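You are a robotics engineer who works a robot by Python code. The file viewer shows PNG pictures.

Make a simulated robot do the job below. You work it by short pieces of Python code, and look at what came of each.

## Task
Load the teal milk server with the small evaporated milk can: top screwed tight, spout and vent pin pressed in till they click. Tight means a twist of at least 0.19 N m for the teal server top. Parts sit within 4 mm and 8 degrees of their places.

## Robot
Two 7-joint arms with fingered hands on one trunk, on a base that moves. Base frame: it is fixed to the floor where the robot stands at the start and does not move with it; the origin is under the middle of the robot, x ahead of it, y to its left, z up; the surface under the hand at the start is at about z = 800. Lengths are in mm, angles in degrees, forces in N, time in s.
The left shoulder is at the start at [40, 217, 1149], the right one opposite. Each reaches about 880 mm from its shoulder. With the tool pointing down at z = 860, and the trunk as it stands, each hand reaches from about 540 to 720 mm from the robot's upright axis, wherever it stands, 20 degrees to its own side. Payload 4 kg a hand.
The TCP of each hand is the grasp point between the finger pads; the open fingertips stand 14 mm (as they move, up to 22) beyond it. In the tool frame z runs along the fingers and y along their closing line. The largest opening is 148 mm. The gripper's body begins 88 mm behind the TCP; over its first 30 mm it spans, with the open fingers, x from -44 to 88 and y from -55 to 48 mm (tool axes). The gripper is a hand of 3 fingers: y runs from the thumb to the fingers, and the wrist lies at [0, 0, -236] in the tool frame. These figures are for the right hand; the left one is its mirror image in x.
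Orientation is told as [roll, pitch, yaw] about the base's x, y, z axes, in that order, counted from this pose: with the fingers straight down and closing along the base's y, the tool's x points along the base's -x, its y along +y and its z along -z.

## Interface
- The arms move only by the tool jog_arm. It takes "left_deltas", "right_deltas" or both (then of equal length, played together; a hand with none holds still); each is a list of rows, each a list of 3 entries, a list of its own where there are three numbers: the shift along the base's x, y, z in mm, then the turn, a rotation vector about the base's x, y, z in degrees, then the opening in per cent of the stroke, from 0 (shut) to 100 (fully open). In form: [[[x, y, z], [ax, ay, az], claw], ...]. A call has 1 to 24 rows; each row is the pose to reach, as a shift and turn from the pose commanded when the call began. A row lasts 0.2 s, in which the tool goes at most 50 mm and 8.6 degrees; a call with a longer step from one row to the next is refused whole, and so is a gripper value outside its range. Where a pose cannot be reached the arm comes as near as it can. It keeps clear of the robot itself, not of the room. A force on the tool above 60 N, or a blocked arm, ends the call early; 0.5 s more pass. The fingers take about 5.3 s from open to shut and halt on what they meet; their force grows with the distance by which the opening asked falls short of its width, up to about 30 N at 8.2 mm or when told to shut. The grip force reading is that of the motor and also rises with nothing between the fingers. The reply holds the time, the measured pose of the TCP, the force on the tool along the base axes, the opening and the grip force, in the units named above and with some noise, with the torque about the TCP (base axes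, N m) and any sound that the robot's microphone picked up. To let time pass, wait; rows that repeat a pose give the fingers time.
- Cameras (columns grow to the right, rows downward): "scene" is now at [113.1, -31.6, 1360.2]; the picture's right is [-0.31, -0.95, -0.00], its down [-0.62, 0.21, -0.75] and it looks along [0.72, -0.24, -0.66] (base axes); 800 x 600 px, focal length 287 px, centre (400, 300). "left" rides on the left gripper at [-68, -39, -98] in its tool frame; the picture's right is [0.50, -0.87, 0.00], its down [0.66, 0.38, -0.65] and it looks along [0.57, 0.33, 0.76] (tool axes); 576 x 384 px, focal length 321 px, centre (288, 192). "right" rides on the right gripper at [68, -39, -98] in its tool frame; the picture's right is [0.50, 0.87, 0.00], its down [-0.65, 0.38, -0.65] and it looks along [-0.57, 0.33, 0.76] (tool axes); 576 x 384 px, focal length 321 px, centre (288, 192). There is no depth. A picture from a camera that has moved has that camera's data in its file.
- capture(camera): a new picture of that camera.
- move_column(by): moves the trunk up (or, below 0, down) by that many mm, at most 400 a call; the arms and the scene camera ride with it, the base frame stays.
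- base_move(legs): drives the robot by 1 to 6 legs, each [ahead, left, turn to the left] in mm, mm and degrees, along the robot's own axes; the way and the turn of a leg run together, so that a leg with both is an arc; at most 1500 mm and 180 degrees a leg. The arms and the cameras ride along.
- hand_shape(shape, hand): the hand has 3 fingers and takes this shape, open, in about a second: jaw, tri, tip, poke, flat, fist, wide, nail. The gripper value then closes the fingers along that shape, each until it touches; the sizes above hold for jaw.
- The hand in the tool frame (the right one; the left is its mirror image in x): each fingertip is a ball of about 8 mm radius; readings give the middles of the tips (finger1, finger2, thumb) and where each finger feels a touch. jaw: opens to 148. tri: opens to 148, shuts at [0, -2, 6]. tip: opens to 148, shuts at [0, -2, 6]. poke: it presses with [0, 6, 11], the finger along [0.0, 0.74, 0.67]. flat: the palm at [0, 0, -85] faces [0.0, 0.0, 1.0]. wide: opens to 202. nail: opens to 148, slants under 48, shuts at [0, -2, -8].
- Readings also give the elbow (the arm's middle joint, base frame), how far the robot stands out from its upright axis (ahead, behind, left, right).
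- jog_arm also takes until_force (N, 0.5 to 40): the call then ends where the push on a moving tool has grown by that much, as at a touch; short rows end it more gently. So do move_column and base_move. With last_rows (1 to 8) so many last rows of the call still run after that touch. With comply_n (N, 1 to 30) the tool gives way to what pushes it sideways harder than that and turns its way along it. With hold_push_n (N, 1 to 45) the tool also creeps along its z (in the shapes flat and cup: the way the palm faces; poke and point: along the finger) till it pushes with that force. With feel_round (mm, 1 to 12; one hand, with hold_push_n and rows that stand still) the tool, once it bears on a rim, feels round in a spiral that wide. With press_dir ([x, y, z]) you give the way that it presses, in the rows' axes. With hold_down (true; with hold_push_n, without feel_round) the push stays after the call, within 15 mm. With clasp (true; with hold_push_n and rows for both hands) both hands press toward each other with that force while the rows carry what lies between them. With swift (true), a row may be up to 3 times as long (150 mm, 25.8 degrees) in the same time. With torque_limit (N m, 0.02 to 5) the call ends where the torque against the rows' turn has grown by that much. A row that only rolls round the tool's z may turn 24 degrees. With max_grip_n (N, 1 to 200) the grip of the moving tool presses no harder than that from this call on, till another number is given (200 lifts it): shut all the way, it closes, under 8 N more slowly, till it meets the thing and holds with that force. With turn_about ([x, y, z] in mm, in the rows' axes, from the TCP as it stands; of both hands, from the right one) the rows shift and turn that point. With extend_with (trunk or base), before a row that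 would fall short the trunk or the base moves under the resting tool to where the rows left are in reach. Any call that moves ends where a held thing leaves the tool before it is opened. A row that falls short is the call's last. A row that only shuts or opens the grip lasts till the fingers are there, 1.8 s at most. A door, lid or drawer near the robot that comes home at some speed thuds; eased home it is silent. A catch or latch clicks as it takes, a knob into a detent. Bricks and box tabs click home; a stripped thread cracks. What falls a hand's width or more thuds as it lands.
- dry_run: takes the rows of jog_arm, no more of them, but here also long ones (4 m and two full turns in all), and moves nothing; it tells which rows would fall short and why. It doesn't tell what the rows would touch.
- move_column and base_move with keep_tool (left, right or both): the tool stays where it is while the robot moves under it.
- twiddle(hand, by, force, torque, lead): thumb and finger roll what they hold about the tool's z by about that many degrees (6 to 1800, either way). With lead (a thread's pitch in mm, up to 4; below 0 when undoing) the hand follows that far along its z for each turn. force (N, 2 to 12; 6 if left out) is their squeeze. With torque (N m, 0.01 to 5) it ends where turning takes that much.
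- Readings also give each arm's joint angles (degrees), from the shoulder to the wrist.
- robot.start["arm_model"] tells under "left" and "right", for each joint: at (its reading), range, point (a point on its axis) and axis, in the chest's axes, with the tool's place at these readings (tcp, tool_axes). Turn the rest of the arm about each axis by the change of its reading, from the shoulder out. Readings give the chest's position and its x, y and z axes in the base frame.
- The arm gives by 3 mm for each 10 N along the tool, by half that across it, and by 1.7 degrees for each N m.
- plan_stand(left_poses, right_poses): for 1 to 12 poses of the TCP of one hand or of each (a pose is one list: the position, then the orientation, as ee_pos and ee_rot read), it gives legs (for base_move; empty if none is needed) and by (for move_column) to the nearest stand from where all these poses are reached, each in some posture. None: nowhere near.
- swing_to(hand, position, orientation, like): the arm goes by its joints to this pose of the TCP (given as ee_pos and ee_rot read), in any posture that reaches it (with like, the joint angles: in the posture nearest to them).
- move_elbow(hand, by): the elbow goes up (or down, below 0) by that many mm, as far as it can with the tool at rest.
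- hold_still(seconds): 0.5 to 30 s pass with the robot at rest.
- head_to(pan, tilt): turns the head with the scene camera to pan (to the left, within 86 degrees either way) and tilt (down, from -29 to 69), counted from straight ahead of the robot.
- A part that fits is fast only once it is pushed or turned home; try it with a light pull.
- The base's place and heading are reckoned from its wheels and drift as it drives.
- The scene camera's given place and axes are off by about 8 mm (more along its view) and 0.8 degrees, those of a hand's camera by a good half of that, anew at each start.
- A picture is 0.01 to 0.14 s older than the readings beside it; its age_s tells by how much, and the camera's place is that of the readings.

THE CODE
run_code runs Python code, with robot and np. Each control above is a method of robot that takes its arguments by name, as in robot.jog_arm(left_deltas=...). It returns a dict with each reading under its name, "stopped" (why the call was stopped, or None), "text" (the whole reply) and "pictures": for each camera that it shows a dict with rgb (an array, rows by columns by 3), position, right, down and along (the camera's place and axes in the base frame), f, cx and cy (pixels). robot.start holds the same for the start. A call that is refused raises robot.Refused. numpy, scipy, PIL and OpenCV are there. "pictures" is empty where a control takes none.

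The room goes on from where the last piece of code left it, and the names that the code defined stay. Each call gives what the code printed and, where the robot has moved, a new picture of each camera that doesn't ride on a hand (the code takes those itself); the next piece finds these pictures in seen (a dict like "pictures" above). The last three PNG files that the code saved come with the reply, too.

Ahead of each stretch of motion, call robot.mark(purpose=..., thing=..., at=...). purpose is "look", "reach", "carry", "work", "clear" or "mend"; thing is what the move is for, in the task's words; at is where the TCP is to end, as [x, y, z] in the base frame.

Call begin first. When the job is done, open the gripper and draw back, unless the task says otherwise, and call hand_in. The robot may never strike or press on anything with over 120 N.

Request:
begin()

```text
The code runs in /workdir/runs/start0.
time: 0.0
left_ee_pos: [446.9, -79.5, 1094.8]
left_ee_rot: [0.0, 0.1, 0.0]
left_contact_force: [-1.0, -0.8, 0.1]
left_moment: [0.01, 0.01, 0.03]
left_gripper_width: 147.7
left_gripper_force: 0.0
left_shape: jaw
left_fingertips: [[-70.9, 41.0, 5.8], [71.0, 40.5, 6.4], [-0.1, -82.5, 6.2]]
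left_joint angles: [112.8, 0.9, -87.2, 81.3, -108.0, 118.5, -47.7]
left_elbow: [377.1, 192.7, 1292.0]
right_ee_pos: [394.9, -401.9, 1061.5]
right_ee_rot: [0.1, 0.1, -0.1]
right_contact_force: [-0.6, -0.9, -0.3]
right_moment: [-0.04, 0.0, 0.0]
right_gripper_width: 147.9
right_gripper_force: 0.1
right_shape: jaw
right_fingertips: [[70.8, 40.8, 6.2], [-71.2, 40.4, 6.2], [0.7, -82.0, 4.9]]
right_joint angles: [-15.1, 134.4, 7.8, 110.3, -73.8, 79.2, 89.0]
right_elbow: [135.9, -472.2, 1391.7]
trunk travel left (down, up): [-319.0, 187.0]
robot x, y, heading: [-0.2, 2.7, 0.1]
stands out: [541.0, 276.0, 276.0, 555.0]
chest position: [4.8, -2.5, 1148.4]
chest axes: [[1.0, 0.0, -0.004], [0.0, 1.0, 0.002], [0.004, -0.002, 1.0]]
head pan, tilt: [-18.3, 40.9]
at 0 s; pictures: scene
```

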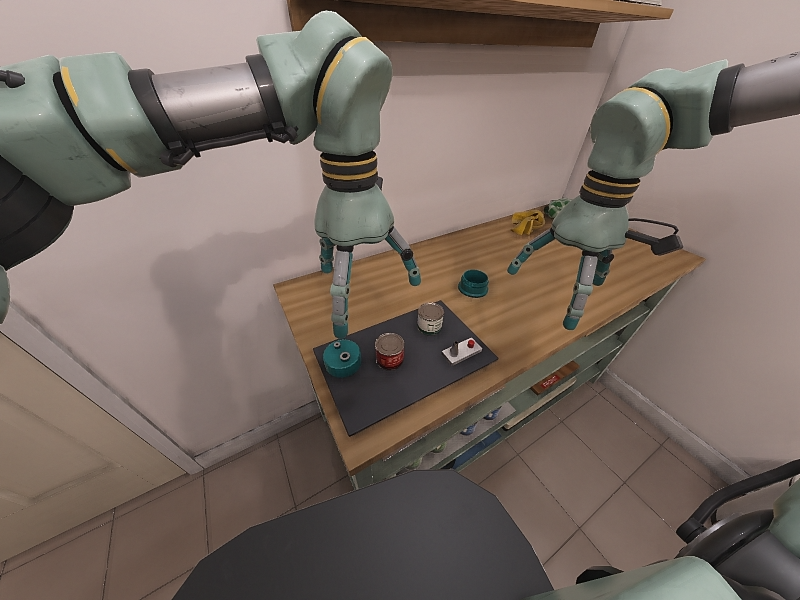

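```python
from PIL import Image
import cv2, json
print(robot.start.keys())
print(robot.start['text'] if 'text' in robot.start else '')
P={}
for c in ['scene','left','right']:
    r=robot.capture(camera=c)
    P[c]=r['pictures'][c]
    print(c,{k:v for k,v in P[c].items() if k!='rgb'})
def crop(p,box,s,name):
    im=Image.fromarray(p['rgb']).crop(box)
    im=im.resize((int(im.width*s),int(im.height*s)),Image.BICUBIC); im.save(name)
crop(P['scene'],(300,250,520,420),5,'a.png')
crop(P['left'],(0,0,576,384),2,'b.png')
crop(P['right'],(0,0,576,384),2,'c.png')
print(robot.start['arm_model'])
```

```text
dict_keys(['stopped', 'text', 'time', 'left_ee_pos', 'left_ee_rot', 'left_contact_force', 'left_moment', 'left_gripper_width', 'left_gripper_force', 'left_shape', 'left_fingertips', 'left_joint angles', 'left_elbow', 'right_ee_pos', 'right_ee_rot', 'right_contact_force', 'right_moment', 'right_gripper_width', 'right_gripper_force', 'right_shape', 'right_fingertips', 'right_joint angles', 'right_elbow', 'trunk travel left (down, up)', 'robot x, y, heading', 'stands out', 'chest position', 'chest axes', 'head pan, tilt', 'pictures', 'arm_model'])
time: 0.0
left_ee_pos: [446.9, -79.5, 1094.8]
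left_ee_rot: [0.0, 0.1, 0.0]
left_contact_force: [-1.0, -0.8, 0.1]
left_moment: [0.01, 0.01, 0.03]
left_gripper_width: 147.7
left_gripper_force: 0.0
left_shape: jaw
left_fingertips: [[-70.9, 41.0, 5.8], [71.0, 40.5, 6.4], [-0.1, -82.5, 6.2]]
left_joint angles: [112.8, 0.9, -87.2, 81.3, -108.0, 118.5, -47.7]
left_elbow: [377.1, 192.7, 1292.0]
right_ee_pos: [394.9, -401.9, 1061.5]
right_ee_rot: [0.1, 0.1, -0.1]
right_contact_force: [-0.6, -0.9, -0.3]
right_moment: [-0.04, 0.0, 0.0]
right_gripper_width: 147.9
right_gripper_force: 0.1
right_shape: jaw
right_fingertips: [[70.8, 40.8, 6.2], [-71.2, 40.4, 6.2], [0.7, -82.0, 4.9]]
right_joint angles: [-15.1, 134.4, 7.8, 110.3, -73.8, 79.2, 89.0]
right_elbow: [135.9, -472.2, 1391.7]
trunk travel left (down, up): [-319.0, 187.0]
robot x, y, heading: [-0.2, 2.7, 0.1]
stands out: [541.0, 276.0, 276.0, 555.0]
chest position: [4.8, -2.5, 1148.4]
chest axes: [[1.0, 0.0, -0.004], [0.0, 1.0, 0.002], [0.004, -0.002, 1.0]]
head pan, tilt: [-18.3, 40.9]
scene {'position': array([ 113.1,  -31.6, 1360.2]), 'right': array([-3.136e-01, -9.496e-01, -6.000e-04]), 'down': array([-0.6242,  0.2066, -0.7534]), 'along': array([ 0.7155, -0.2359, -0.6576]), 'f': 286.8, 'cx': 400.0, 'cy': 300.0, 'age_s': 0.021}
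left {'position': array([ 513.9, -117.8, 1192.4]), 'right': array([-4.984e-01, -8.669e-01,  2.000e-04]), 'down': array([-0.6552,  0.3768,  0.6548]), 'along': array([-0.5677,  0.3262, -0.7559]), 'f': 320.8, 'cx': 288.0, 'cy': 192.0, 'age_s': 0.026}
right {'position': array([ 326.8, -441.3, 1158.4]), 'right': array([-0.5005,  0.8657,  0.0009]), 'down': array([0.655 , 0.378 , 0.6543]), 'along': array([ 0.5662,  0.3281, -0.7562]), 'f': 320.8, 'cx': 288.0, 'cy': 192.0, 'age_s': 0.037}
{'left': {'at': [112.81, 0.85, -87.15, 81.33, -108.02, 118.5, -47.74], 'range': [[-66.0, 170.0], [-23.0, 147.0], [-147.0, 147.0], [2.0, 144.0], [-164.0, 164.0], [-164.0, 164.0], [-172.0, 172.0]], 'point': [[35.4, 148.7, 0.7], [35.4, 218.8, 0.5], [136.3, 220.5, 43.4], [371.3, 194.5, 145.1], [410.5, 112.0, 166.4], [435.6, -74.0, 187.5], [436.0, -74.2, 132.5]], 'axis': [[0.0, -1.0, 0.002], [-0.3914, 0.0018, 0.9202], [-0.9201, -0.0157, -0.3913], [0.3916, -0.0515, -0.9187], [-0.133, 0.9848, -0.1119], [0.5783, 0.643, 0.5021], [-0.007, 0.0033, 1.0]], 'slides': [False, False, False, False, False, False, False], 'tcp': [437.3, -74.8, -48.2], 'tool_axes': [[-1.0, -0.0008, -0.007], [-0.0008, 1.0, -0.0033], [0.007, -0.0033, -1.0]]}, 'right': {'at': [-15.11, 134.45, 7.82, 110.26, -73.79, 79.2, 88.99], 'range': [[-66.0, 170.0], [-23.0, 147.0], [-147.0, 147.0], [2.0, 144.0], [-164.0, 164.0], [-164.0, 164.0], [-172.0, 172.0]], 'point': [[35.4, -144.2, 1.3], [35.4, -214.3, 1.4], [55.1, -292.4, 75.7], [130.6, -471.7, 244.2], [222.3, -461.0, 227.4], [384.7, -397.5, 154.6], [385.0, -397.7, 99.6]], 'axis': [[0.0, -1.0, 0.002], [-0.9665, 0.0005, 0.2568], [0.1798, -0.7126, 0.6781], [0.0501, 0.6951, 0.7171], [0.8594, 0.3358, -0.3856], [0.0189, 0.8646, -0.5022], [0.0069, -0.0024, -1.0]], 'slides': [False, False, False,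 False, False, False, False], 'tcp': [386.3, -398.1, -81.1], 'tool_axes': [[-1.0, 0.0001, -0.0069], [0.0001, 1.0, -0.0024], [0.0069, -0.0024, -1.0]]}}
at 0 s; pictures: a.png, b.png, c.png
```

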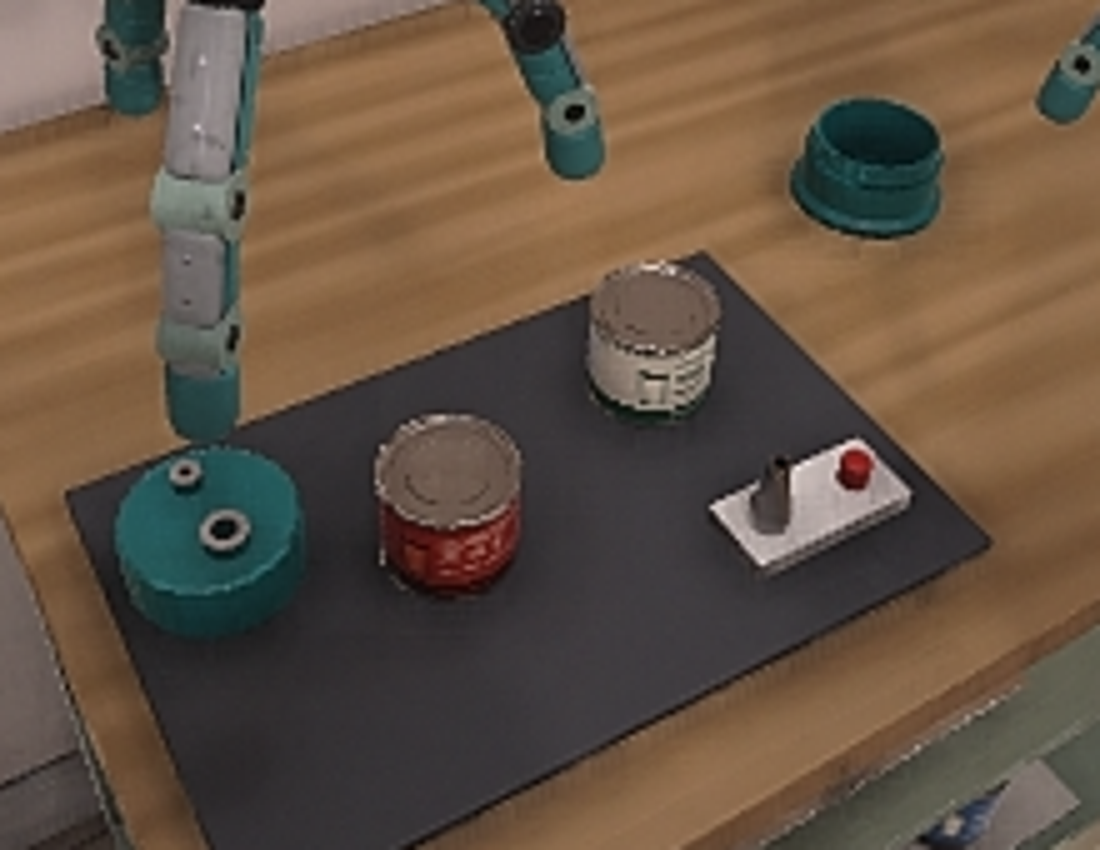

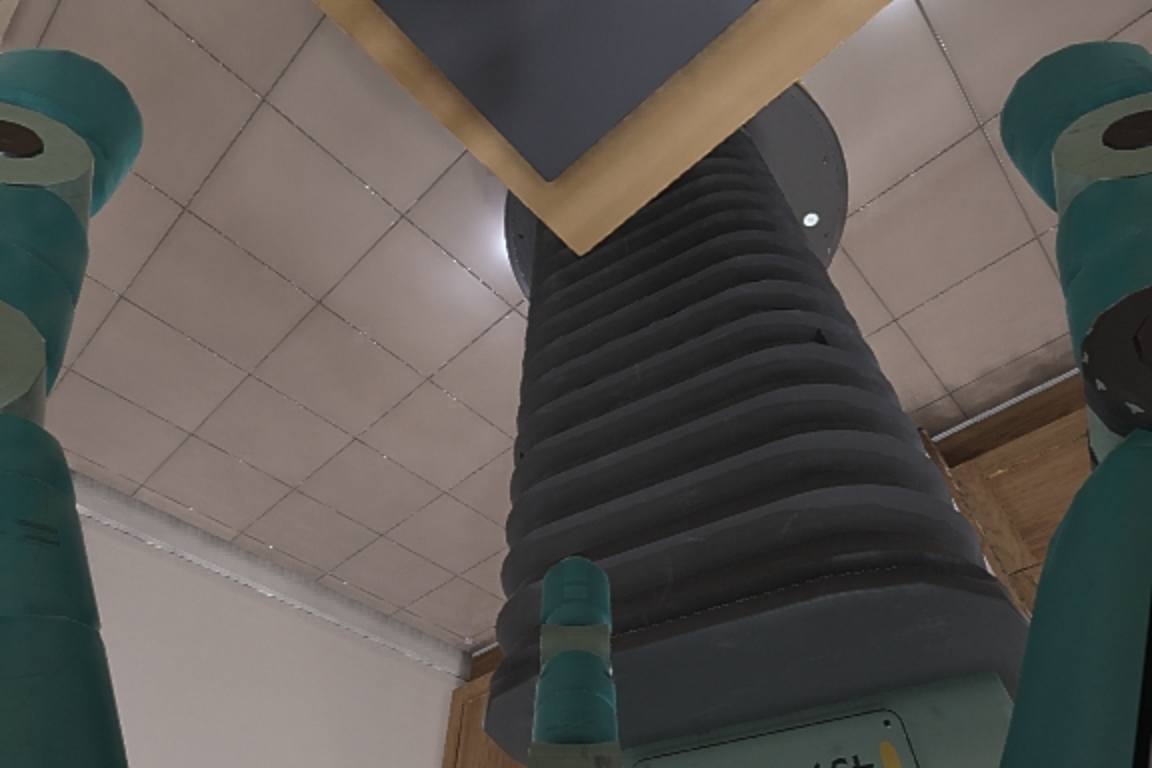

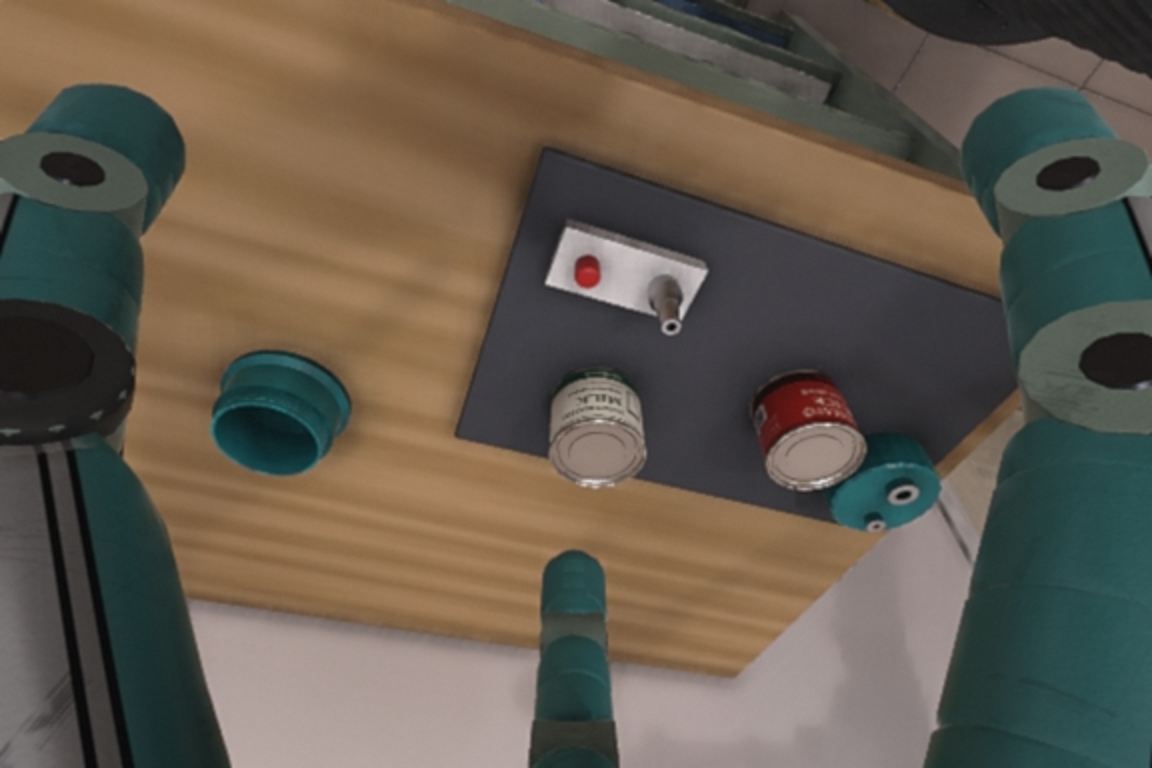

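```python
def avgcap(c,n=6):
    ps=[robot.capture(camera=c)['pictures'][c] for i in range(n)]
    p=dict(ps[-1]); p['rgb']=np.mean([q['rgb'].astype(float) for q in ps],0).round().astype(np.uint8)
    return p
P['right']=avgcap('right'); P['scene']=avgcap('scene')
def crop(p,box,s,name,rot=0,grid=0):
    im=Image.fromarray(p['rgb']).crop(box)
    im=im.resize((int(im.width*s),int(im.height*s)),Image.LANCZOS)
    if rot: im=im.rotate(rot)
    im.save(name); return im
crop(P['right'],(260,170,480,280),6,'a.png',180)
crop(P['right'],(260,90,380,180),9,'b.png')
crop(P['right'],(90,160,190,250),10,'c.png')
print(robot.hold_still(seconds=0.5)['time'])
```

```text
0.5
at 1 s; pictures: scene, a.png, b.png, c.png
```

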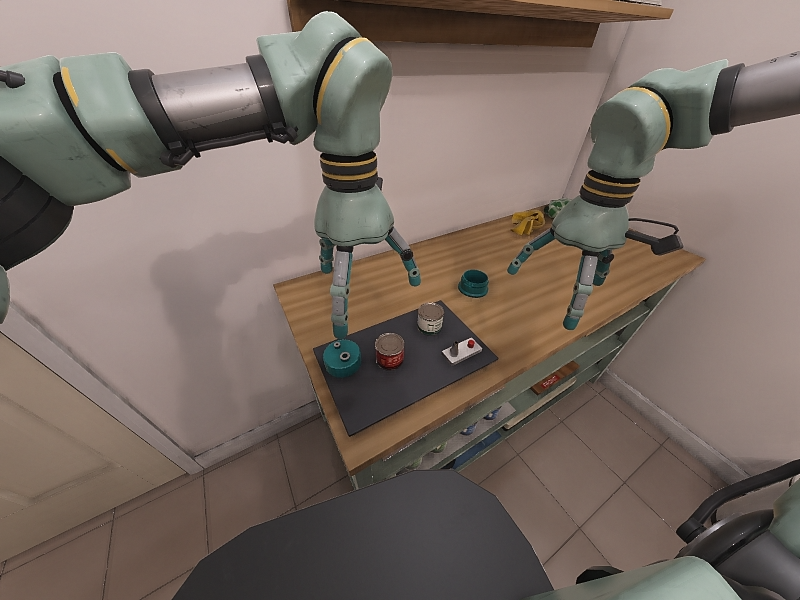

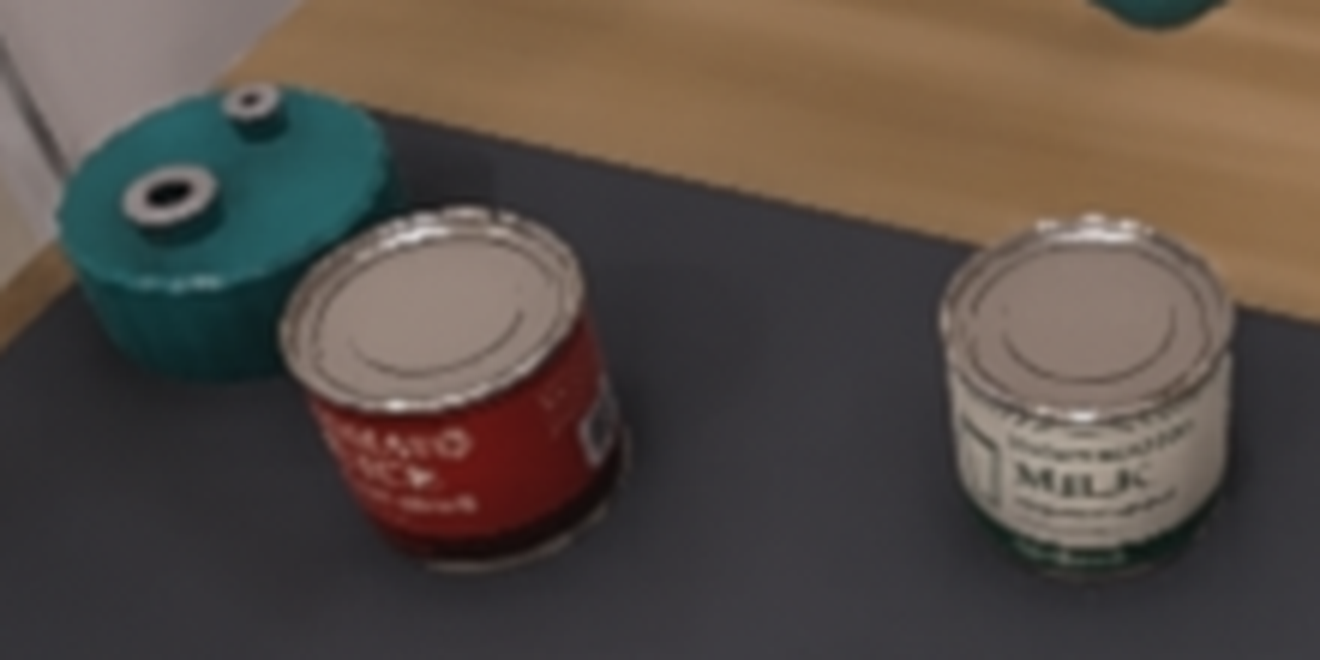

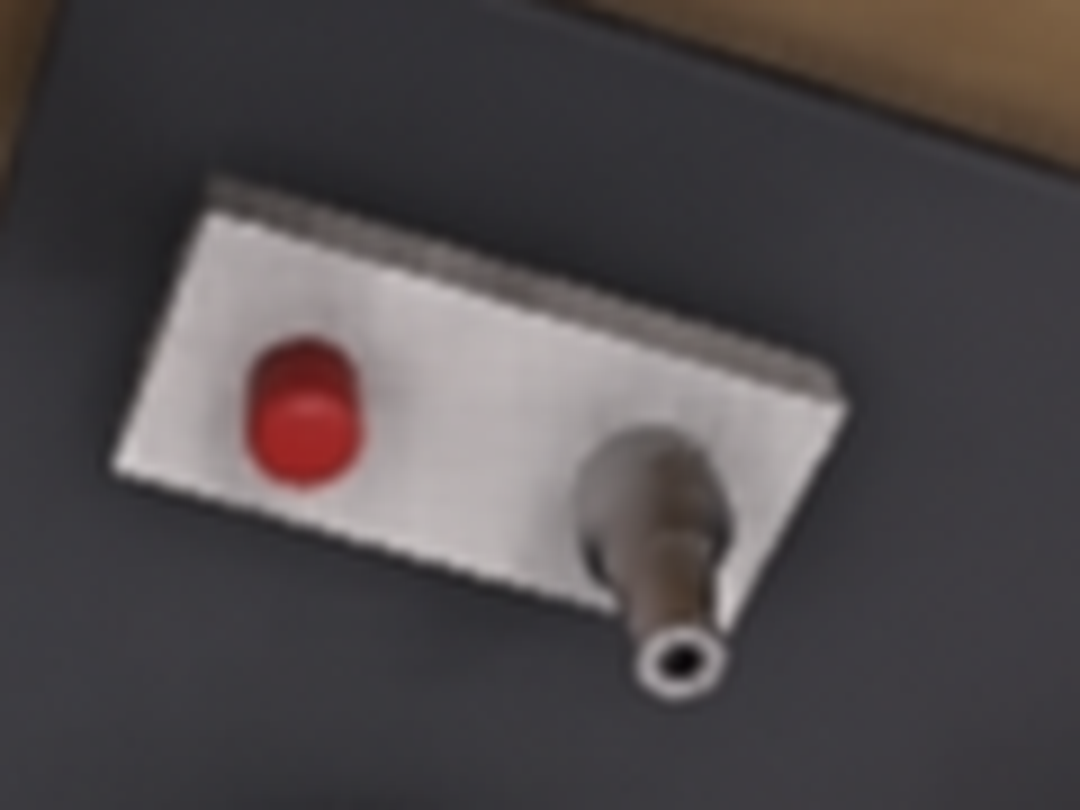

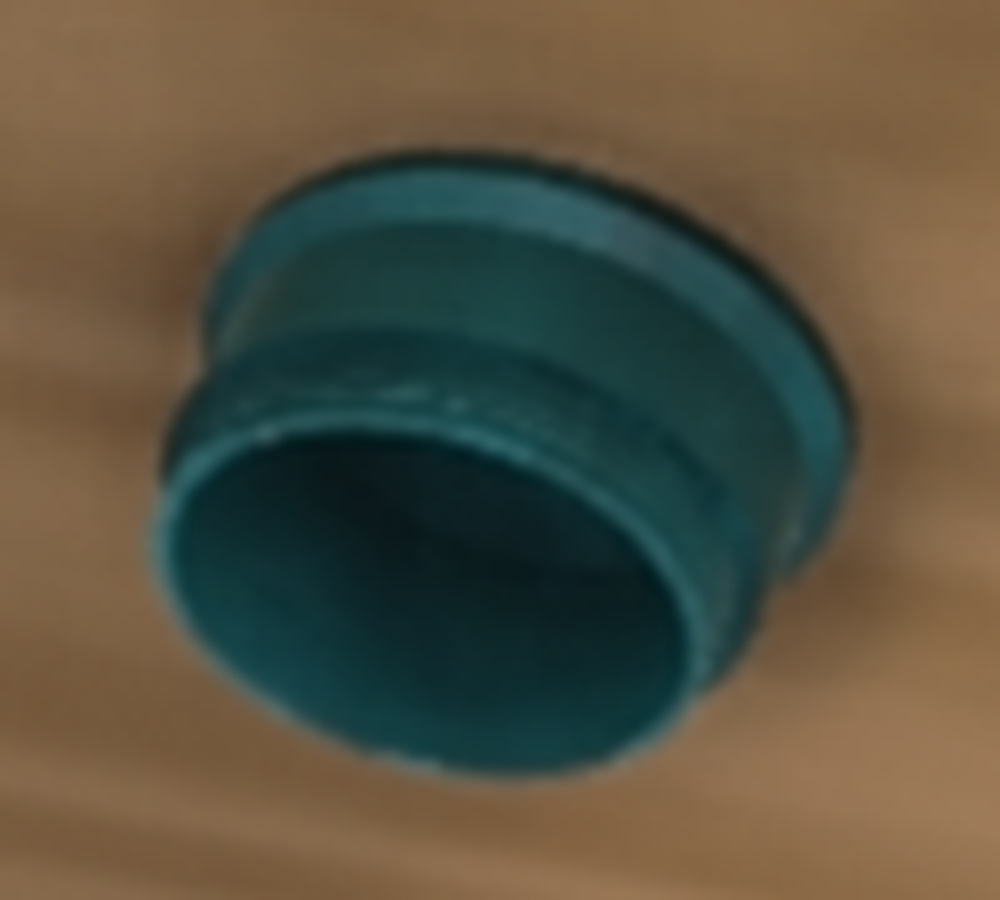

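```python
from scipy.optimize import least_squares
from scipy.spatial.transform import Rotation as Rot
from PIL import ImageDraw
np.set_printoptions(precision=1,suppress=True)
def ray(p,u,v):
    d=np.array(p['along'])+np.array(p['right'])*(u-p['cx'])/p['f']+np.array(p['down'])*(v-p['cy'])/p['f']
    return np.array(p['position'],float),d/np.linalg.norm(d)
def onz(p,u,v,z):
    o,d=ray(p,u,v); return o+d*(z-o[2])/d[2]
def proj(p,X):
    X=np.asarray(X,float)-p['position']
    a=X@np.array(p['along'])
    return np.stack([p['cx']+p['f']*(X@np.array(p['right']))/a,p['cy']+p['f']*(X@np.array(p['down']))/a],-1)
def tri(*obs):
    A=np.zeros((3,3));b=np.zeros(3);L=[]
    for p,u,v in obs:
        o,d=ray(p,u,v);M=np.eye(3)-np.outer(d,d);A+=M;b+=M@o;L.append((M,o))
    X=np.linalg.solve(A,b)
    return X,[round(float(np.linalg.norm(M@(X-o))),1) for M,o in L]
S0=P['scene'];R0=P['right'];L0=P['left']
def gcrop(p,box,s,name,step=10,circles=(),pts=(),gain=1.0):
    im=Image.fromarray(np.clip(p['rgb']*gain,0,255).astype(np.uint8)).crop(box)
    im=im.resize((int(im.width*s),int(im.height*s)),Image.BICUBIC)
    d=ImageDraw.Draw(im)
    if step:
        for x in range(-(-box[0]//step)*step,box[2],step):
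            d.line([((x-box[0])*s,0),((x-box[0])*s,8)],fill='yellow'); d.text(((x-box[0])*s+2,8),str(x),fill='yellow')
        for y in range(-(-box[1]//step)*step,box[3],step):
            d.line([(0,(y-box[1])*s),(8,(y-box[1])*s)],fill='yellow'); d.text((10,(y-box[1])*s-4),str(y),fill='yellow')
    for c,r in circles:
        t=np.linspace(0,2*np.pi,60)
        X=np.array(c)+r*np.stack([np.cos(t),np.sin(t),0*t],1)
        for u,v in (proj(p,X)-box[:2])*s: d.ellipse([u-1,v-1,u+1,v+1],fill=(255,255,0))
    for X in pts:
        u,v=(proj(p,X)-box[:2])*s; d.ellipse([u-3,v-3,u+3,v+3],outline=(255,0,255))
    im.save(name); return im
gcrop(S0,(405,255,505,375),9,'a.png')
gcrop(S0,(305,320,415,440),9,'b.png')
```

```text
at 1 s; pictures: a.png, b.png
```

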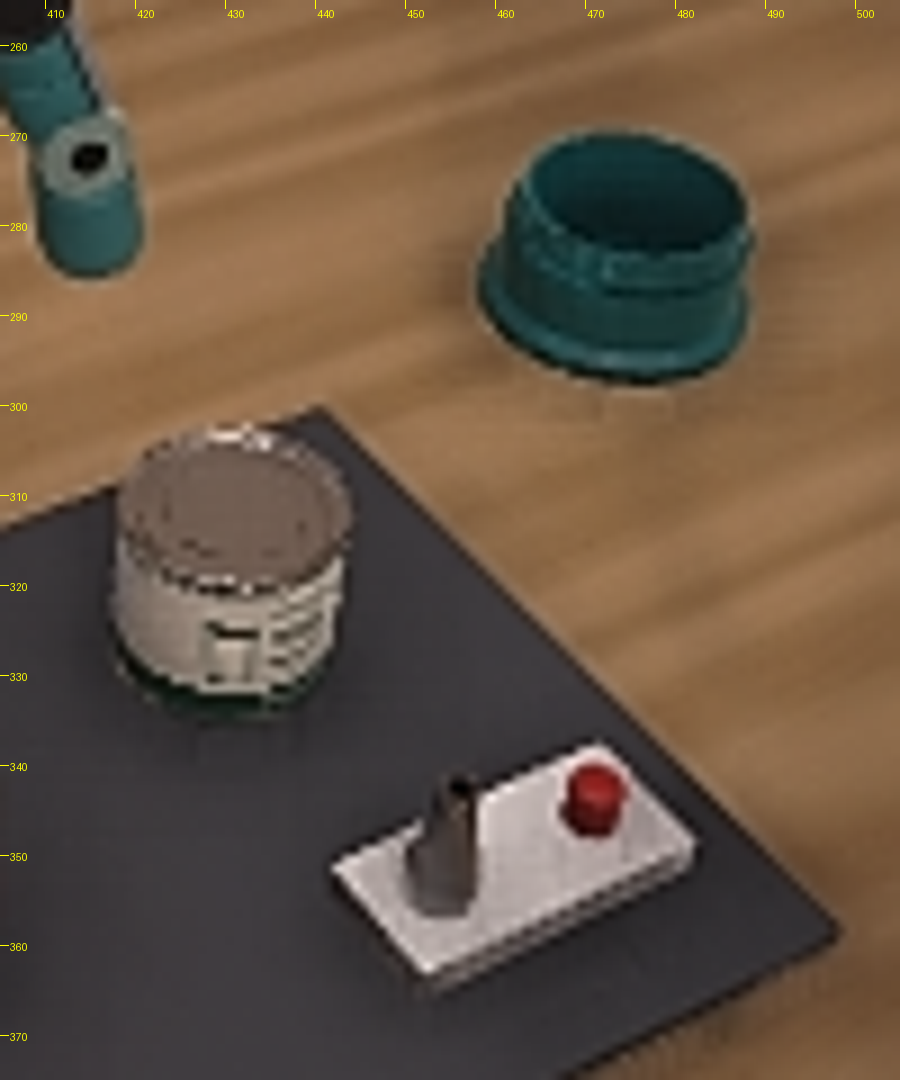

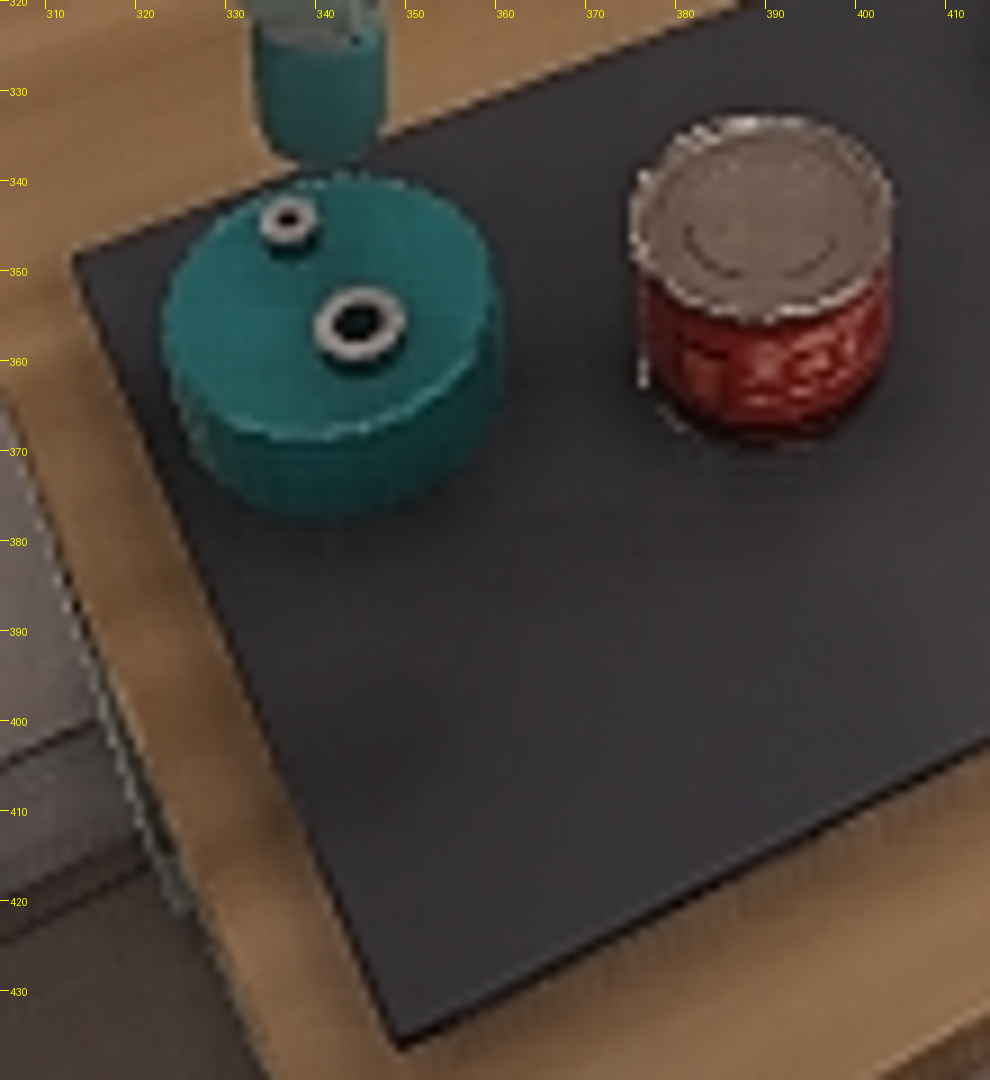

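```python
a=lambda x,y:(405+x/9,255+y/9)
b=lambda x,y:(305+x/9,320+y/9)
ra=lambda x,y:(480-x/6,280-y/6)
rb=lambda x,y:(260+x/9,90+y/9)
rc=lambda x,y:(90+x/10,160+y/10)
M={
'matFR':(a(322,407),(456/2,435/2)),
'matNR':(a(841,929),(544/2,148/2)),
'tr1':(a(698,845),rb(207,210)),
'tr2':(a(598,741),rb(110,468)),
'tr3':(a(428,975),rb(850,405)),
'pintop':(a(597,784),rb(304,440)),
'spouttop':(a(460,787),rb(681,661)),
'cantop':(a(235,510),ra(1088,318)),
'redtop':(b(763,218),ra(432,310)),
'bigh':(b(358,322),ra(170,194)),
'smallh':(b(288,218),ra(252,101)),
'cup':(a(634,193),rc(428,594)),
}
for k,(s,r) in M.items():
    print(k,*tri((S0,*s),(R0,*r)))
print('matNL',tri((S0,*b(400,1045)),(L0,549/2,183/2)))
print('table corner',tri((S0,349.5,473.5),(L0,580/2,256/2)))
for k,uv in dict(FL=(274,284),NL=(349.5,473.5),NR=(704,259),matFL=b(72,258)).items(): print(k,onz(S0,*uv,800))
```

```text
matFR [ 679.1 -343.8  807.2] [1.9, 1.9]
matNR [ 448.9 -390.1  800.9] [3.5, 3.5]
tr1 [ 476.8 -359.8  816.3] [4.0, 4.0]
tr2 [ 517.1 -352.3  817.1] [3.6, 3.6]
tr3 [ 458.6 -271.   818.4] [3.0, 3.0]
pintop [ 492.9 -336.1  831.2] [3.4, 3.4]
spouttop [ 483.  -286.9  858.7] [3.0, 3.0]
cantop [ 590.5 -271.   863.4] [2.8, 2.8]
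redtop [ 521.2 -141.2  862.5] [2.0, 2.0]
bigh [530.3 -39.7 849.1] [0.9, 0.9]
smallh [567.8 -28.6 849.6] [0.4, 0.4]
cup [ 707.2 -466.9  846.5] [2.7, 2.7]
matNL (array([374.7, -16.6, 799.8]), [1.3, 1.3])
table corner (array([314.1,  -4.4, 789.4]), [1.7, 1.7])
FL [921.7 123.  800. ]
NL [310.9  -3.3 800. ]
NR [  593.7 -1325.9   800. ]
matFL [615.8  30.6 800. ]
at 1 s; pictures: none, as the robot has not moved
```

```python
pts=dict(can=[590,-271,850],cup=[707,-467,855],cupH=[707,-467,950],top=[537,-35,828],spout=[483,-287,835],pin=[493,-336,830])
for h in ['left','right']:
    poses=[list(v)+[0,0,0] for v in pts.values()]
    try:
        r=robot.plan_stand(**{h+'_poses':poses}); print(h,r['text'])
    except Exception as e: print(h,e)
AM=robot.start['arm_model']
def fk(h,q):
    m=AM[h];R=np.eye(3);t=np.zeros(3);J=[]
    for i in range(7):
        ax=np.array(m['axis'][i]);ax/=np.linalg.norm(ax);p=np.array(m['point'][i])
        J.append(R@p+t)
        Ri=Rot.from_rotvec(ax*np.radians(q[i]-m['at'][i])).as_matrix()
        t=t+R@(p-Ri@p);R=R@Ri
    return R@np.array(m['tcp'])+t,R@np.array(m['tool_axes']).T,np.array(J)
R00=np.diag([-1.,1,-1])
def Rtool(rpy): return Rot.from_euler('xyz',rpy,degrees=True).as_matrix()@R00
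def ik(h,p,R,q0,w=0.02):
    rg=np.array(AM[h]['range'])
    def f(q):
        a,b,_=fk(h,q)
        return np.r_[a-p,np.degrees(Rot.from_matrix(b@R.T).as_rotvec())*5,w*(q-q0)[:6]]
    s=least_squares(f,np.clip(q0,rg[:,0]+1,rg[:,1]-1),bounds=(rg[:,0],rg[:,1]))
    return s.x,np.linalg.norm(s.fun[:6])
n_=np.array([.978,.209]);t_=np.array([.209,-.978])
for h,ts in [('left',[500,560,620]),('right',[200,260,320,560])]:
  for T in ts:
    for dz in [0,80]:
        print(h,T,dz)
        q=np.array(robot.start[h+'_joint angles'])
        for k,v in pts.items():
            p=np.array([n_@v[:2]-5,-(t_@v[:2]-T),v[2]-1148-dz])
            q1,e=ik(h,p,Rtool([0,0,0]),q)
            print('   ',k,p,q1,round(e,1),fk(h,q1)[2][3]+[0,0,1148+dz])
```

```text
pin [ 406.9   68.4 -398. ] [  77.7   22.8 -105.6  107.9 -133.6   89.   -27.1] 0.0 [ 373.9  333.4 1147.4]
left 560 0
    can [ 515.4  171.7 -298. ] [  87.6   33.6  -98.3   94.1 -122.    96.9  -58.6] 0.0 [ 355.7  396.2 1131.7]
    cup [ 588.8  -44.5 -293. ] [  86.5   -5.5  -97.3   46.4 -118.2   99.5  -68.6] 0.0 [ 395.3  154.2 1124.4]
    cupH [ 588.8  -44.5 -198. ] [  96.    -5.1  -96.4   47.4 -115.5  108.4  -72.6] 0.0 [ 394.7  156.5 1184.7]
    top [ 512.9  413.5 -320. ] [  85.3   57.1  -98.8   83.6 -118.6   92.2  -90.6] 0.0 [ 257.8  509.2 1125.8]
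    spout [ 407.4  178.4 -313. ] [  86.7   41.7 -101.6  119.8 -127.6   95.1  -39.6] 0.0 [ 326.8  440.  1126.3]
    pin [ 406.9  128.4 -318. ] [  86.    33.7 -101.6  117.7 -128.    95.3  -33.6] 0.0 [ 354.4  397.1 1120.9]
left 560 80
    can [ 515.4  171.7 -378. ] [  79.2   31.9  -99.8   89.4 -125.4   89.   -56.6] 0.0 [ 354.7  386.5 1163.4]
    cup [ 588.8  -44.5 -373. ] [  78.2   -8.5  -98.1   38.  -119.7   92.2  -69.9] 0.0 [ 384.2  135.1 1153.3]
    cupH [ 588.8  -44.5 -278. ] [  88.    -5.2  -97.2   47.2 -117.8  100.9  -68.9] 0.0 [ 396.1  155.8 1214. ]
    top [ 512.9  413.5 -400. ] [  75.2   54.   -97.7   77.7 -118.2   82.1  -88.4] 0.0 [ 265.7  496.5 1164.1]
    spout [ 407.4  178.4 -393. ] [  78.    39.9 -105.4  114.3 -133.9   87.2  -37.1] 0.0 [ 326.4  430.6 1159.3]
    pin [ 406.9  128.4 -398. ] [  77.6   32.1 -105.7  112.  -134.3   88.   -31.7] 0.0 [ 351.2  388.2 1151.7]
left 620 0
    can [ 515.4  231.7 -298. ] [  87.7   40.9  -98.5   94.7 -121.6   96.4  -65.2] 0.0 [ 330.5  435.6 1133.2]
    cup [ 588.8   15.5 -293. ] [  87.     4.8  -97.2   58.3 -118.9   99.   -66.7] 0.0 [ 401.3  219.3 1127. ]
    cupH [ 588.8   15.5 -198. ] [  96.4    5.   -96.2   59.  -115.9  107.7  -70.9] 0.0 [ 399.8  221.2 1187.6]
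    top [ 512.9  473.5 -320. ] [  84.8   59.7  -98.5   75.5 -116.7   92.  -101.4] 0.0 [ 244.2  519.1 1125.5]
    spout [ 407.4  238.4 -313. ] [  87.    50.9 -102.1  120.1 -127.1   94.2  -48. ] 0.0 [ 287.8  483.9 1129.5]
    pin [ 406.9  188.4 -318. ] [  86.2   43.2 -102.   119.8 -128.    94.5  -40.6] 0.0 [ 320.6  447.6 1123.9]
left 620 80
    can [ 515.4  231.7 -378. ] [  79.    39.   -99.5   90.  -124.5   88.   -62.8] 0.0 [ 331.5  425.7 1166.9]
    cup [ 588.8   15.5 -373. ] [  78.9    2.6  -97.9   52.  -120.8   91.7  -66.6] 0.0 [ 394.3  205.2 1155.7]
    cupH [ 588.8   15.5 -278. ] [  88.5    5.   -97.    58.9 -118.4  100.3  -67.1] 0.0 [ 401.7  220.6 1216.6]
    top [ 512.9  473.5 -400. ] [  74.3   56.2  -96.4   69.2 -114.9   81.7  -99.7] 0.0 [ 254.1  505.7 1164. ]
    spout [ 407.4  238.4 -393. ] [  77.9   48.7 -105.3  114.6 -132.8   85.3  -44.8] 0.0 [ 291.1  473.8 1166.1]
    pin [ 406.9  188.4 -398. ] [  77.4   41.2 -105.6  114.1 -134.1   86.5  -38.1] 0.0 [ 320.6  437.7 1157.4]
right 200 0
    can [ 515.4 -188.3 -298. ] [-66.  147.   42.4 102.8 -90.5  58.3 130.9] 38.8 [ 333.8 -396.  1259.8]
    cup [ 588.8 -404.5 -293. ] [-66.  147.   19.4  69.3 -56.3  58.4  79.4] 20.2 [ 331.2 -404.7 1251.8]
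    cupH [ 588.8 -404.5 -198. ] [-61.9 147.   26.4  61.  -65.   78.9  71.5] 0.0 [ 324.1 -401.8 1275. ]
    top [ 512.9   53.5 -320. ] [-66.  147.   53.  117.1 -97.   48.2 154.7] 201.4 [ 334.  -392.9 1264.3]
    spout [ 407.4 -181.6 -313. ] [ -66.   147.    40.2  121.5 -104.7   56.   154.5] 13.3 [ 333.7 -396.8 1258.9]
    pin [ 406.9 -231.6 -318. ] [ -62.5  147.    30.1  120.  -100.9   48.3  150.9] 0.0 [ 325.8 -400.4 1273.2]
right 200 80
    can [ 515.4 -188.3 -378. ] [-66.  147.   31.7 106.8 -90.8  41.5 138.6] 83.4 [ 333.  -399.8 1335.7]
    cup [ 588.8 -404.5 -373. ] [-66.  147.   11.8  79.8 -50.6  39.   87.2] 64.0 [ 329.8 -407.9 1330. ]
    cupH [ 588.8 -404.5 -278. ] [-66.  147.   21.2  67.1 -58.   62.5  77.8] 13.7 [ 331.5 -404.  1332.3]
    top [ 512.9   53.5 -400. ] [ -66.   147.    44.7  118.7 -100.    38.9  159.3] 239.3 [ 333.9 -395.3 1340.7]
    spout [ 407.4 -181.6 -393. ] [ -66.   147.    27.8  122.1 -109.1   39.1  162.3] 64.3 [ 332.5 -401.3 1334.4]
    pin [ 406.9 -231.6 -398. ] [ -66.   147.    21.9  119.4 -107.9   35.1  159.7] 42.8 [ 331.7 -403.6 1332.5]
right 260 0
    can [ 515.4 -128.3 -298. ] [-66.  147.   46.7 107.5 -93.5  57.4 138.3] 72.5 [ 334.  -394.7 1261.5]
    cup [ 588.8 -344.5 -293. ] [-66.  147.   27.7  76.4 -67.1  58.6  92.8] 24.7 [ 332.5 -401.3 1254.3]
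    cupH [ 588.8 -344.5 -198. ] [-63.4 147.   37.7  67.7 -75.8  80.8  83.6] 0.0 [ 328.2 -397.6 1271.5]
    top [ 512.9  113.5 -320. ] [-66.  147.   55.2 118.8 -97.1  46.  158.1] 245.3 [ 333.9 -392.3 1265.3]
    spout [ 407.4 -121.6 -313. ] [ -66.   147.    45.1  124.1 -104.9   56.1  158.4] 51.8 [ 333.9 -395.2 1260.9]
    pin [ 406.9 -171.6 -318. ] [ -66.   147.    40.2  122.1 -105.1   54.9  155.9] 22.2 [ 333.7 -396.8 1258.9]
right 260 80
    can [ 515.4 -128.3 -378. ] [-66.  147.   36.4 110.6 -94.7  42.5 145.1] 114.2 [ 333.4 -398.1 1337.4]
    cup [ 588.8 -344.5 -373. ] [-66.  147.   18.8  85.3 -62.5  39.8 100.8] 68.5 [ 331.1 -404.9 1331.7]
    cupH [ 588.8 -344.5 -278. ] [-66.  147.   29.7  74.6 -68.6  62.6  91.2] 18.2 [ 332.7 -400.6 1335. ]
    top [ 512.9  113.5 -400. ] [ -66.   147.    47.5  120.2 -100.2   38.   162.2] 281.3 [ 334.  -394.5 1341.9]
    spout [ 407.4 -121.6 -393. ] [ -66.   147.    33.3  124.6 -109.5   41.1  165.1] 98.5 [ 333.1 -399.2 1336.2]
    pin [ 406.9 -171.6 -398. ] [ -66.   147.    28.2  122.7 -109.7   38.7  163.4] 73.2 [ 332.6 -401.2 1334.5]
right 320 0
    can [ 515.4  -68.3 -298. ] [-66.  147.   50.2 111.2 -95.1  55.8 144.1] 109.8 [ 334.  -393.7 1263. ]
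    cup [ 588.8 -284.5 -293. ] [-66.  147.   34.5  83.7 -75.8  58.6 105.1] 38.0 [ 333.3 -398.8 1256.7]
    cupH [ 588.8 -284.5 -198. ] [-66.  147.   48.9  74.1 -85.8  83.6  94.8] 6.6 [ 334.  -394.  1262.5]
    top [ 512.9  173.5 -320. ] [-66.  147.   57.1 120.2 -97.1  43.7 161. ] 290.7 [ 333.9 -391.9 1266.2]
    spout [ 407.4  -61.6 -313. ] [ -66.   147.    49.1  125.9 -104.3   54.9  161.4] 92.7 [ 334.  -394.  1262.6]
    pin [ 406.9 -111.6 -318. ] [ -66.   147.    45.   124.6 -105.2   54.9  159.4] 60.8 [ 333.9 -395.2 1260.8]
right 320 80
    can [ 515.4  -68.3 -378. ] [-66.  147.   40.4 113.6 -96.9  42.7 150.1] 149.0 [ 333.7 -396.7 1338.9]
    cup [ 588.8 -284.5 -373. ] [-66.  147.   25.   90.7 -72.4  40.9 112.9] 80.9 [ 332.1 -402.4 1333.5]
    cupH [ 588.8 -284.5 -278. ] [-66.  147.   36.6  82.2 -76.9  62.4 103.6] 31.5 [ 333.4 -398.  1337.5]
    top [ 512.9  173.5 -400. ] [ -66.   147.    49.9  121.5 -100.3   36.8  164.7] 325.1 [ 334.  -393.8 1342.9]
    spout [ 407.4  -61.6 -393. ] [ -66.   147.    38.   126.5 -109.    41.9  167.3] 136.0 [ 333.5 -397.5 1338. ]
    pin [ 406.9 -111.6 -398. ] [ -66.   147.    33.5  125.  -109.9   40.6  166. ] 107.7 [ 333.2 -399.1 1336.3]
right 560 0
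    can [ 515.4  171.7 -298. ] [-66.  147.   59.2 119.5 -96.2  45.8 159.7] 282.0 [ 333.8 -391.4 1267.2]
    cup [ 588.8  -44.5 -293. ] [-66.  147.   51.2 104.4 -91.3  53.7 137.8] 152.9 [ 334.  -393.4 1263.5]
    cupH [ 588.8  -44.5 -198. ] [-66.  147.   63.  100.  -92.8  70.  131.1] 125.6 [ 333.5 -390.6 1269. ]
    top [ 512.9  413.5 -320. ] [-66.  147.   62.9 123.8 -96.7  35.3 170.4] 484.5 [ 333.5 -390.6 1269. ]
    spout [ 407.4  178.4 -313. ] [ -66.   147.    59.2  129.3 -100.6   45.5  170.5] 273.5 [ 333.8 -391.4 1267.2]
    pin [ 406.9  128.4 -318. ] [ -66.   147.    57.   129.  -101.6   47.1  169.2] 236.0 [ 333.9 -391.9 1266.1]
right 560 80
    can [ 515.4  171.7 -378. ] [-66.  147.   51.7 120.9 -99.3  38.6 163.4] 314.0 [ 334.  -393.2 1343.7]
    cup [ 588.8  -44.5 -373. ] [-66.  147.   42.5 107.3 -92.   42.1 143.2] 188.8 [ 333.8 -396.  1339.8]
    cupH [ 588.8  -44.5 -278. ] [-66.  147.   53.  103.8 -91.3  56.2 136.8] 147.4 [ 334.  -392.9 1344.3]
    top [ 512.9  413.5 -400. ] [-66.  147.   57.3 124.6 -99.2  31.6 172. ] 513.7 [ 333.9 -391.8 1346.3]
    spout [ 407.4  178.4 -393. ] [ -66.   147.    51.   129.5 -103.4   38.5  172. ] 307.8 [ 334.  -393.4 1343.4]
    pin [ 406.9  128.4 -398. ] [ -66.   147.    48.4  129.4 -105.4   39.2  172. ] 272.2 [ 334.  -394.2 1342.3]
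at 1 s; pictures: scene
```

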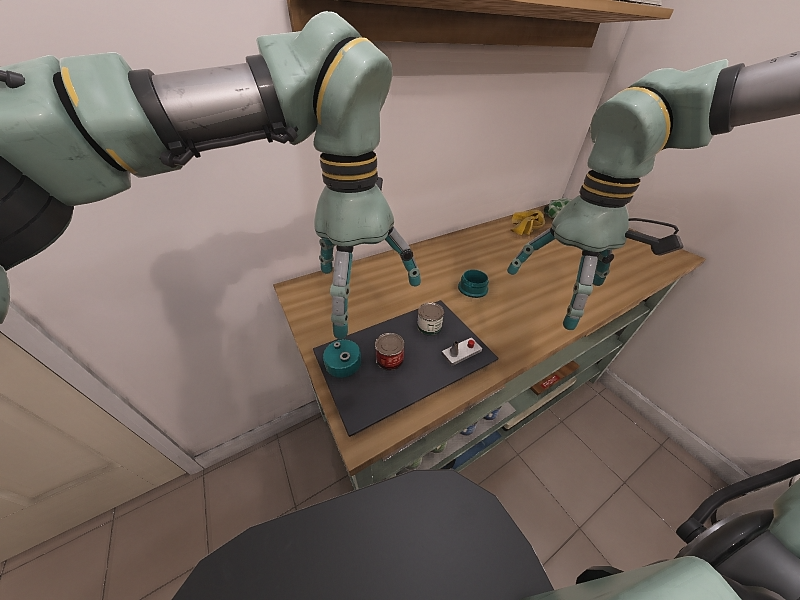

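```python
for h in ['left','right']:
    poses=[list(v)+[0,0,0] for v in pts.values()]
    r=robot.plan_stand(**{h+'_poses':poses}); print(h,r['text'][:300])
def topview(p,z,xr,yr,res):
    xs=np.arange(xr[1],xr[0],-res);ys=np.arange(yr[1],yr[0],-res)
    X,Y=np.meshgrid(xs,ys,indexing='ij');W=np.stack([X,Y,0*X+z],-1)
    uv=proj(p,W).astype(np.float32)-0.5
    uv[((W-p['position'])@p['along'])<=0]=-10
    return cv2.remap(p['rgb'],uv[...,0],uv[...,1],cv2.INTER_CUBIC)
ims=[]
for p in (S0,L0,R0):
    im=topview(p,0,(-900,900),(-1500,600),5).copy()
    for c in [(0,0),(103,-530)]: cv2.circle(im,(int((600-c[1])/5),int((900-c[0])/5)),55,(255,255,0),1)
    ims.append(im)
Image.fromarray(np.hstack(ims)).save('a.png')
q=np.array(robot.start['left_joint angles'])
for k,v in pts.items():
    p=np.array(v)-[103+5,-530,1148]
    q1,e=ik('left',p,Rtool([0,0,0]),q); print(k,p,q1,round(e,1))
```

```text
left legs: [[150.0, -600.0, 0.0]]
by: 0.0
right legs: [[75.0, -225.0, 0.0], [0.0, 0.0, 60.0]]
by: 100.0
can [ 482  259 -298] [  88.2   47.5  -99.4  102.9 -122.5   95.9  -63.2] 0.0
cup [ 599   63 -293] [  87.1   10.4  -97.    60.4 -118.9   98.8  -70.1] 0.0
cupH [ 599   63 -198] [  96.5   10.6  -96.5   61.1 -116.2  107.7  -74.3] 0.0
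top [ 429  495 -320] [  87.5   73.4 -102.8   93.6 -118.1   89.5  -95.9] 0.0
spout [ 375  243 -313] [  87.2   53.9 -103.4  127.1 -129.    94.3  -43.8] 0.0
pin [ 385  194 -318] [  86.3   45.2 -102.8  124.7 -129.4   94.5  -37.6] 0.0
at 1 s; pictures: scene, a.png
```

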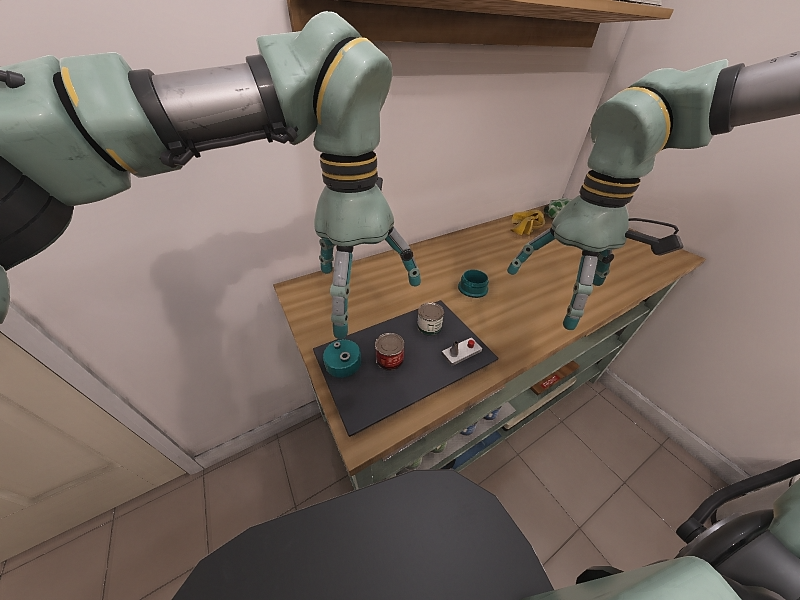

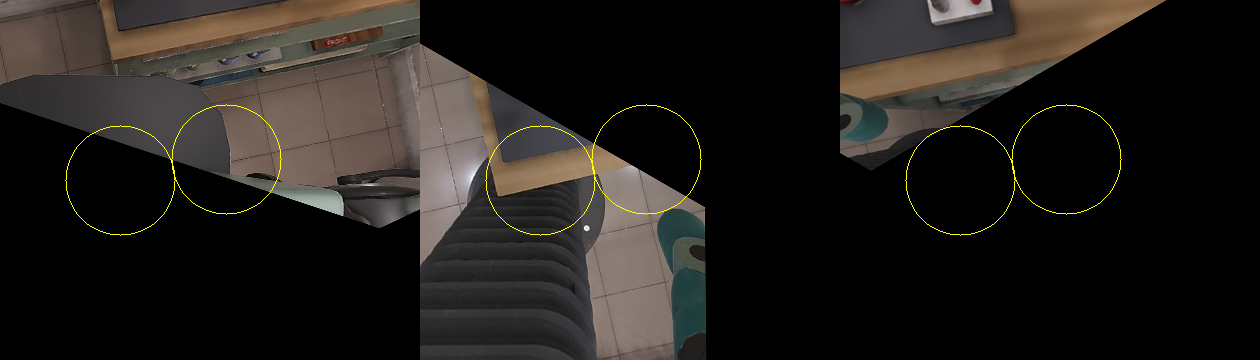

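```python
robot.mark(purpose='reach',thing='small evaporated milk can',at=[590,-271,862])
r=robot.base_move(legs=[[110,-560,0]])
print(r['text']); print(r['pictures'].keys())
r=robot.head_to(pan=22,tilt=45)
print(r['text'])
S1=avgcap('scene');L1=avgcap('left');R1=avgcap('right'); st1=r
crop(L1,(0,0,576,384),2,'b.png');crop(R1,(0,0,576,384),2,'c.png')
```

```text
time: 4.2
left_ee_pos: [558.4, -625.2, 1095.2]
left_ee_rot: [0.1, 0.1, 0.3]
left_contact_force: [0.2, -0.1, 0.1]
left_moment: [0.02, 0.0, 0.01]
left_gripper_width: 147.7
left_gripper_force: 0.1
left_shape: jaw
left_fingertips: [[-70.9, 41.0, 5.8], [71.0, 40.5, 6.4], [-0.1, -82.5, 6.2]]
left_joint angles: [112.8, 1.0, -87.1, 81.5, -108.0, 118.5, -47.7]
left_elbow: [489.8, -356.2, 1289.3]
right_ee_pos: [509.5, -949.6, 1061.9]
right_ee_rot: [0.0, 0.1, 0.3]
right_contact_force: [0.4, -0.2, -0.6]
right_moment: [0.01, -0.01, -0.04]
right_gripper_width: 147.9
right_gripper_force: 0.1
right_shape: jaw
right_fingertips: [[70.8, 40.8, 6.2], [-71.2, 40.4, 6.2], [0.7, -82.0, 4.9]]
right_joint angles: [-15.1, 134.5, 7.9, 110.3, -73.7, 79.3, 89.0]
right_elbow: [251.3, -1023.8, 1389.6]
trunk travel left (down, up): [-319.0, 187.0]
robot x, y, heading: [114.7, -553.6, 0.2]
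stands out: [540.0, 276.0, 276.0, 553.0]
chest position: [118.2, -552.6, 1146.6]
chest axes: [[1.0, 0.0045, -0.0038], [-0.0045, 1.0, 0.0005], [0.0038, -0.0004, 1.0]]
head pan, tilt: [-18.3, 40.9]
dict_keys([])
time: 5.6
left_ee_pos: [560.6, -627.3, 1097.0]
left_ee_rot: [0.2, 0.1, 0.3]
left_contact_force: [0.5, -0.6, 0.7]
left_moment: [-0.03, -0.02, 0.02]
left_gripper_width: 147.7
left_gripper_force: 0.1
left_shape: jaw
left_fingertips: [[-70.9, 41.0, 5.8], [71.0, 40.5, 6.4], [-0.1, -82.5, 6.2]]
left_joint angles: [112.8, 0.9, -87.2, 81.4, -108.0, 118.5, -47.8]
left_elbow: [489.3, -356.7, 1291.6]
right_ee_pos: [509.6, -952.1, 1061.2]
right_ee_rot: [0.1, 0.1, 0.3]
right_contact_force: [-0.2, 0.1, 0.4]
right_moment: [-0.03, 0.01, 0.0]
right_gripper_width: 147.9
right_gripper_force: 0.2
right_shape: jaw
right_fingertips: [[70.8, 40.8, 6.2], [-71.2, 40.4, 6.2], [0.7, -82.0, 4.9]]
right_joint angles: [-15.1, 134.4, 7.8, 110.2, -73.7, 79.3, 88.9]
right_elbow: [250.8, -1025.9, 1388.1]
trunk travel left (down, up): [-319.0, 187.0]
robot x, y, heading: [114.8, -553.6, 0.2]
stands out: [541.0, 276.0, 276.0, 555.0]
chest position: [118.0, -553.7, 1148.4]
chest axes: [[1.0, 0.0045, -0.004], [-0.0045, 1.0, 0.0019], [0.004, -0.0019, 1.0]]
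head pan, tilt: [21.9, 45.1]
at 6 s; pictures: scene, b.png, c.png
```

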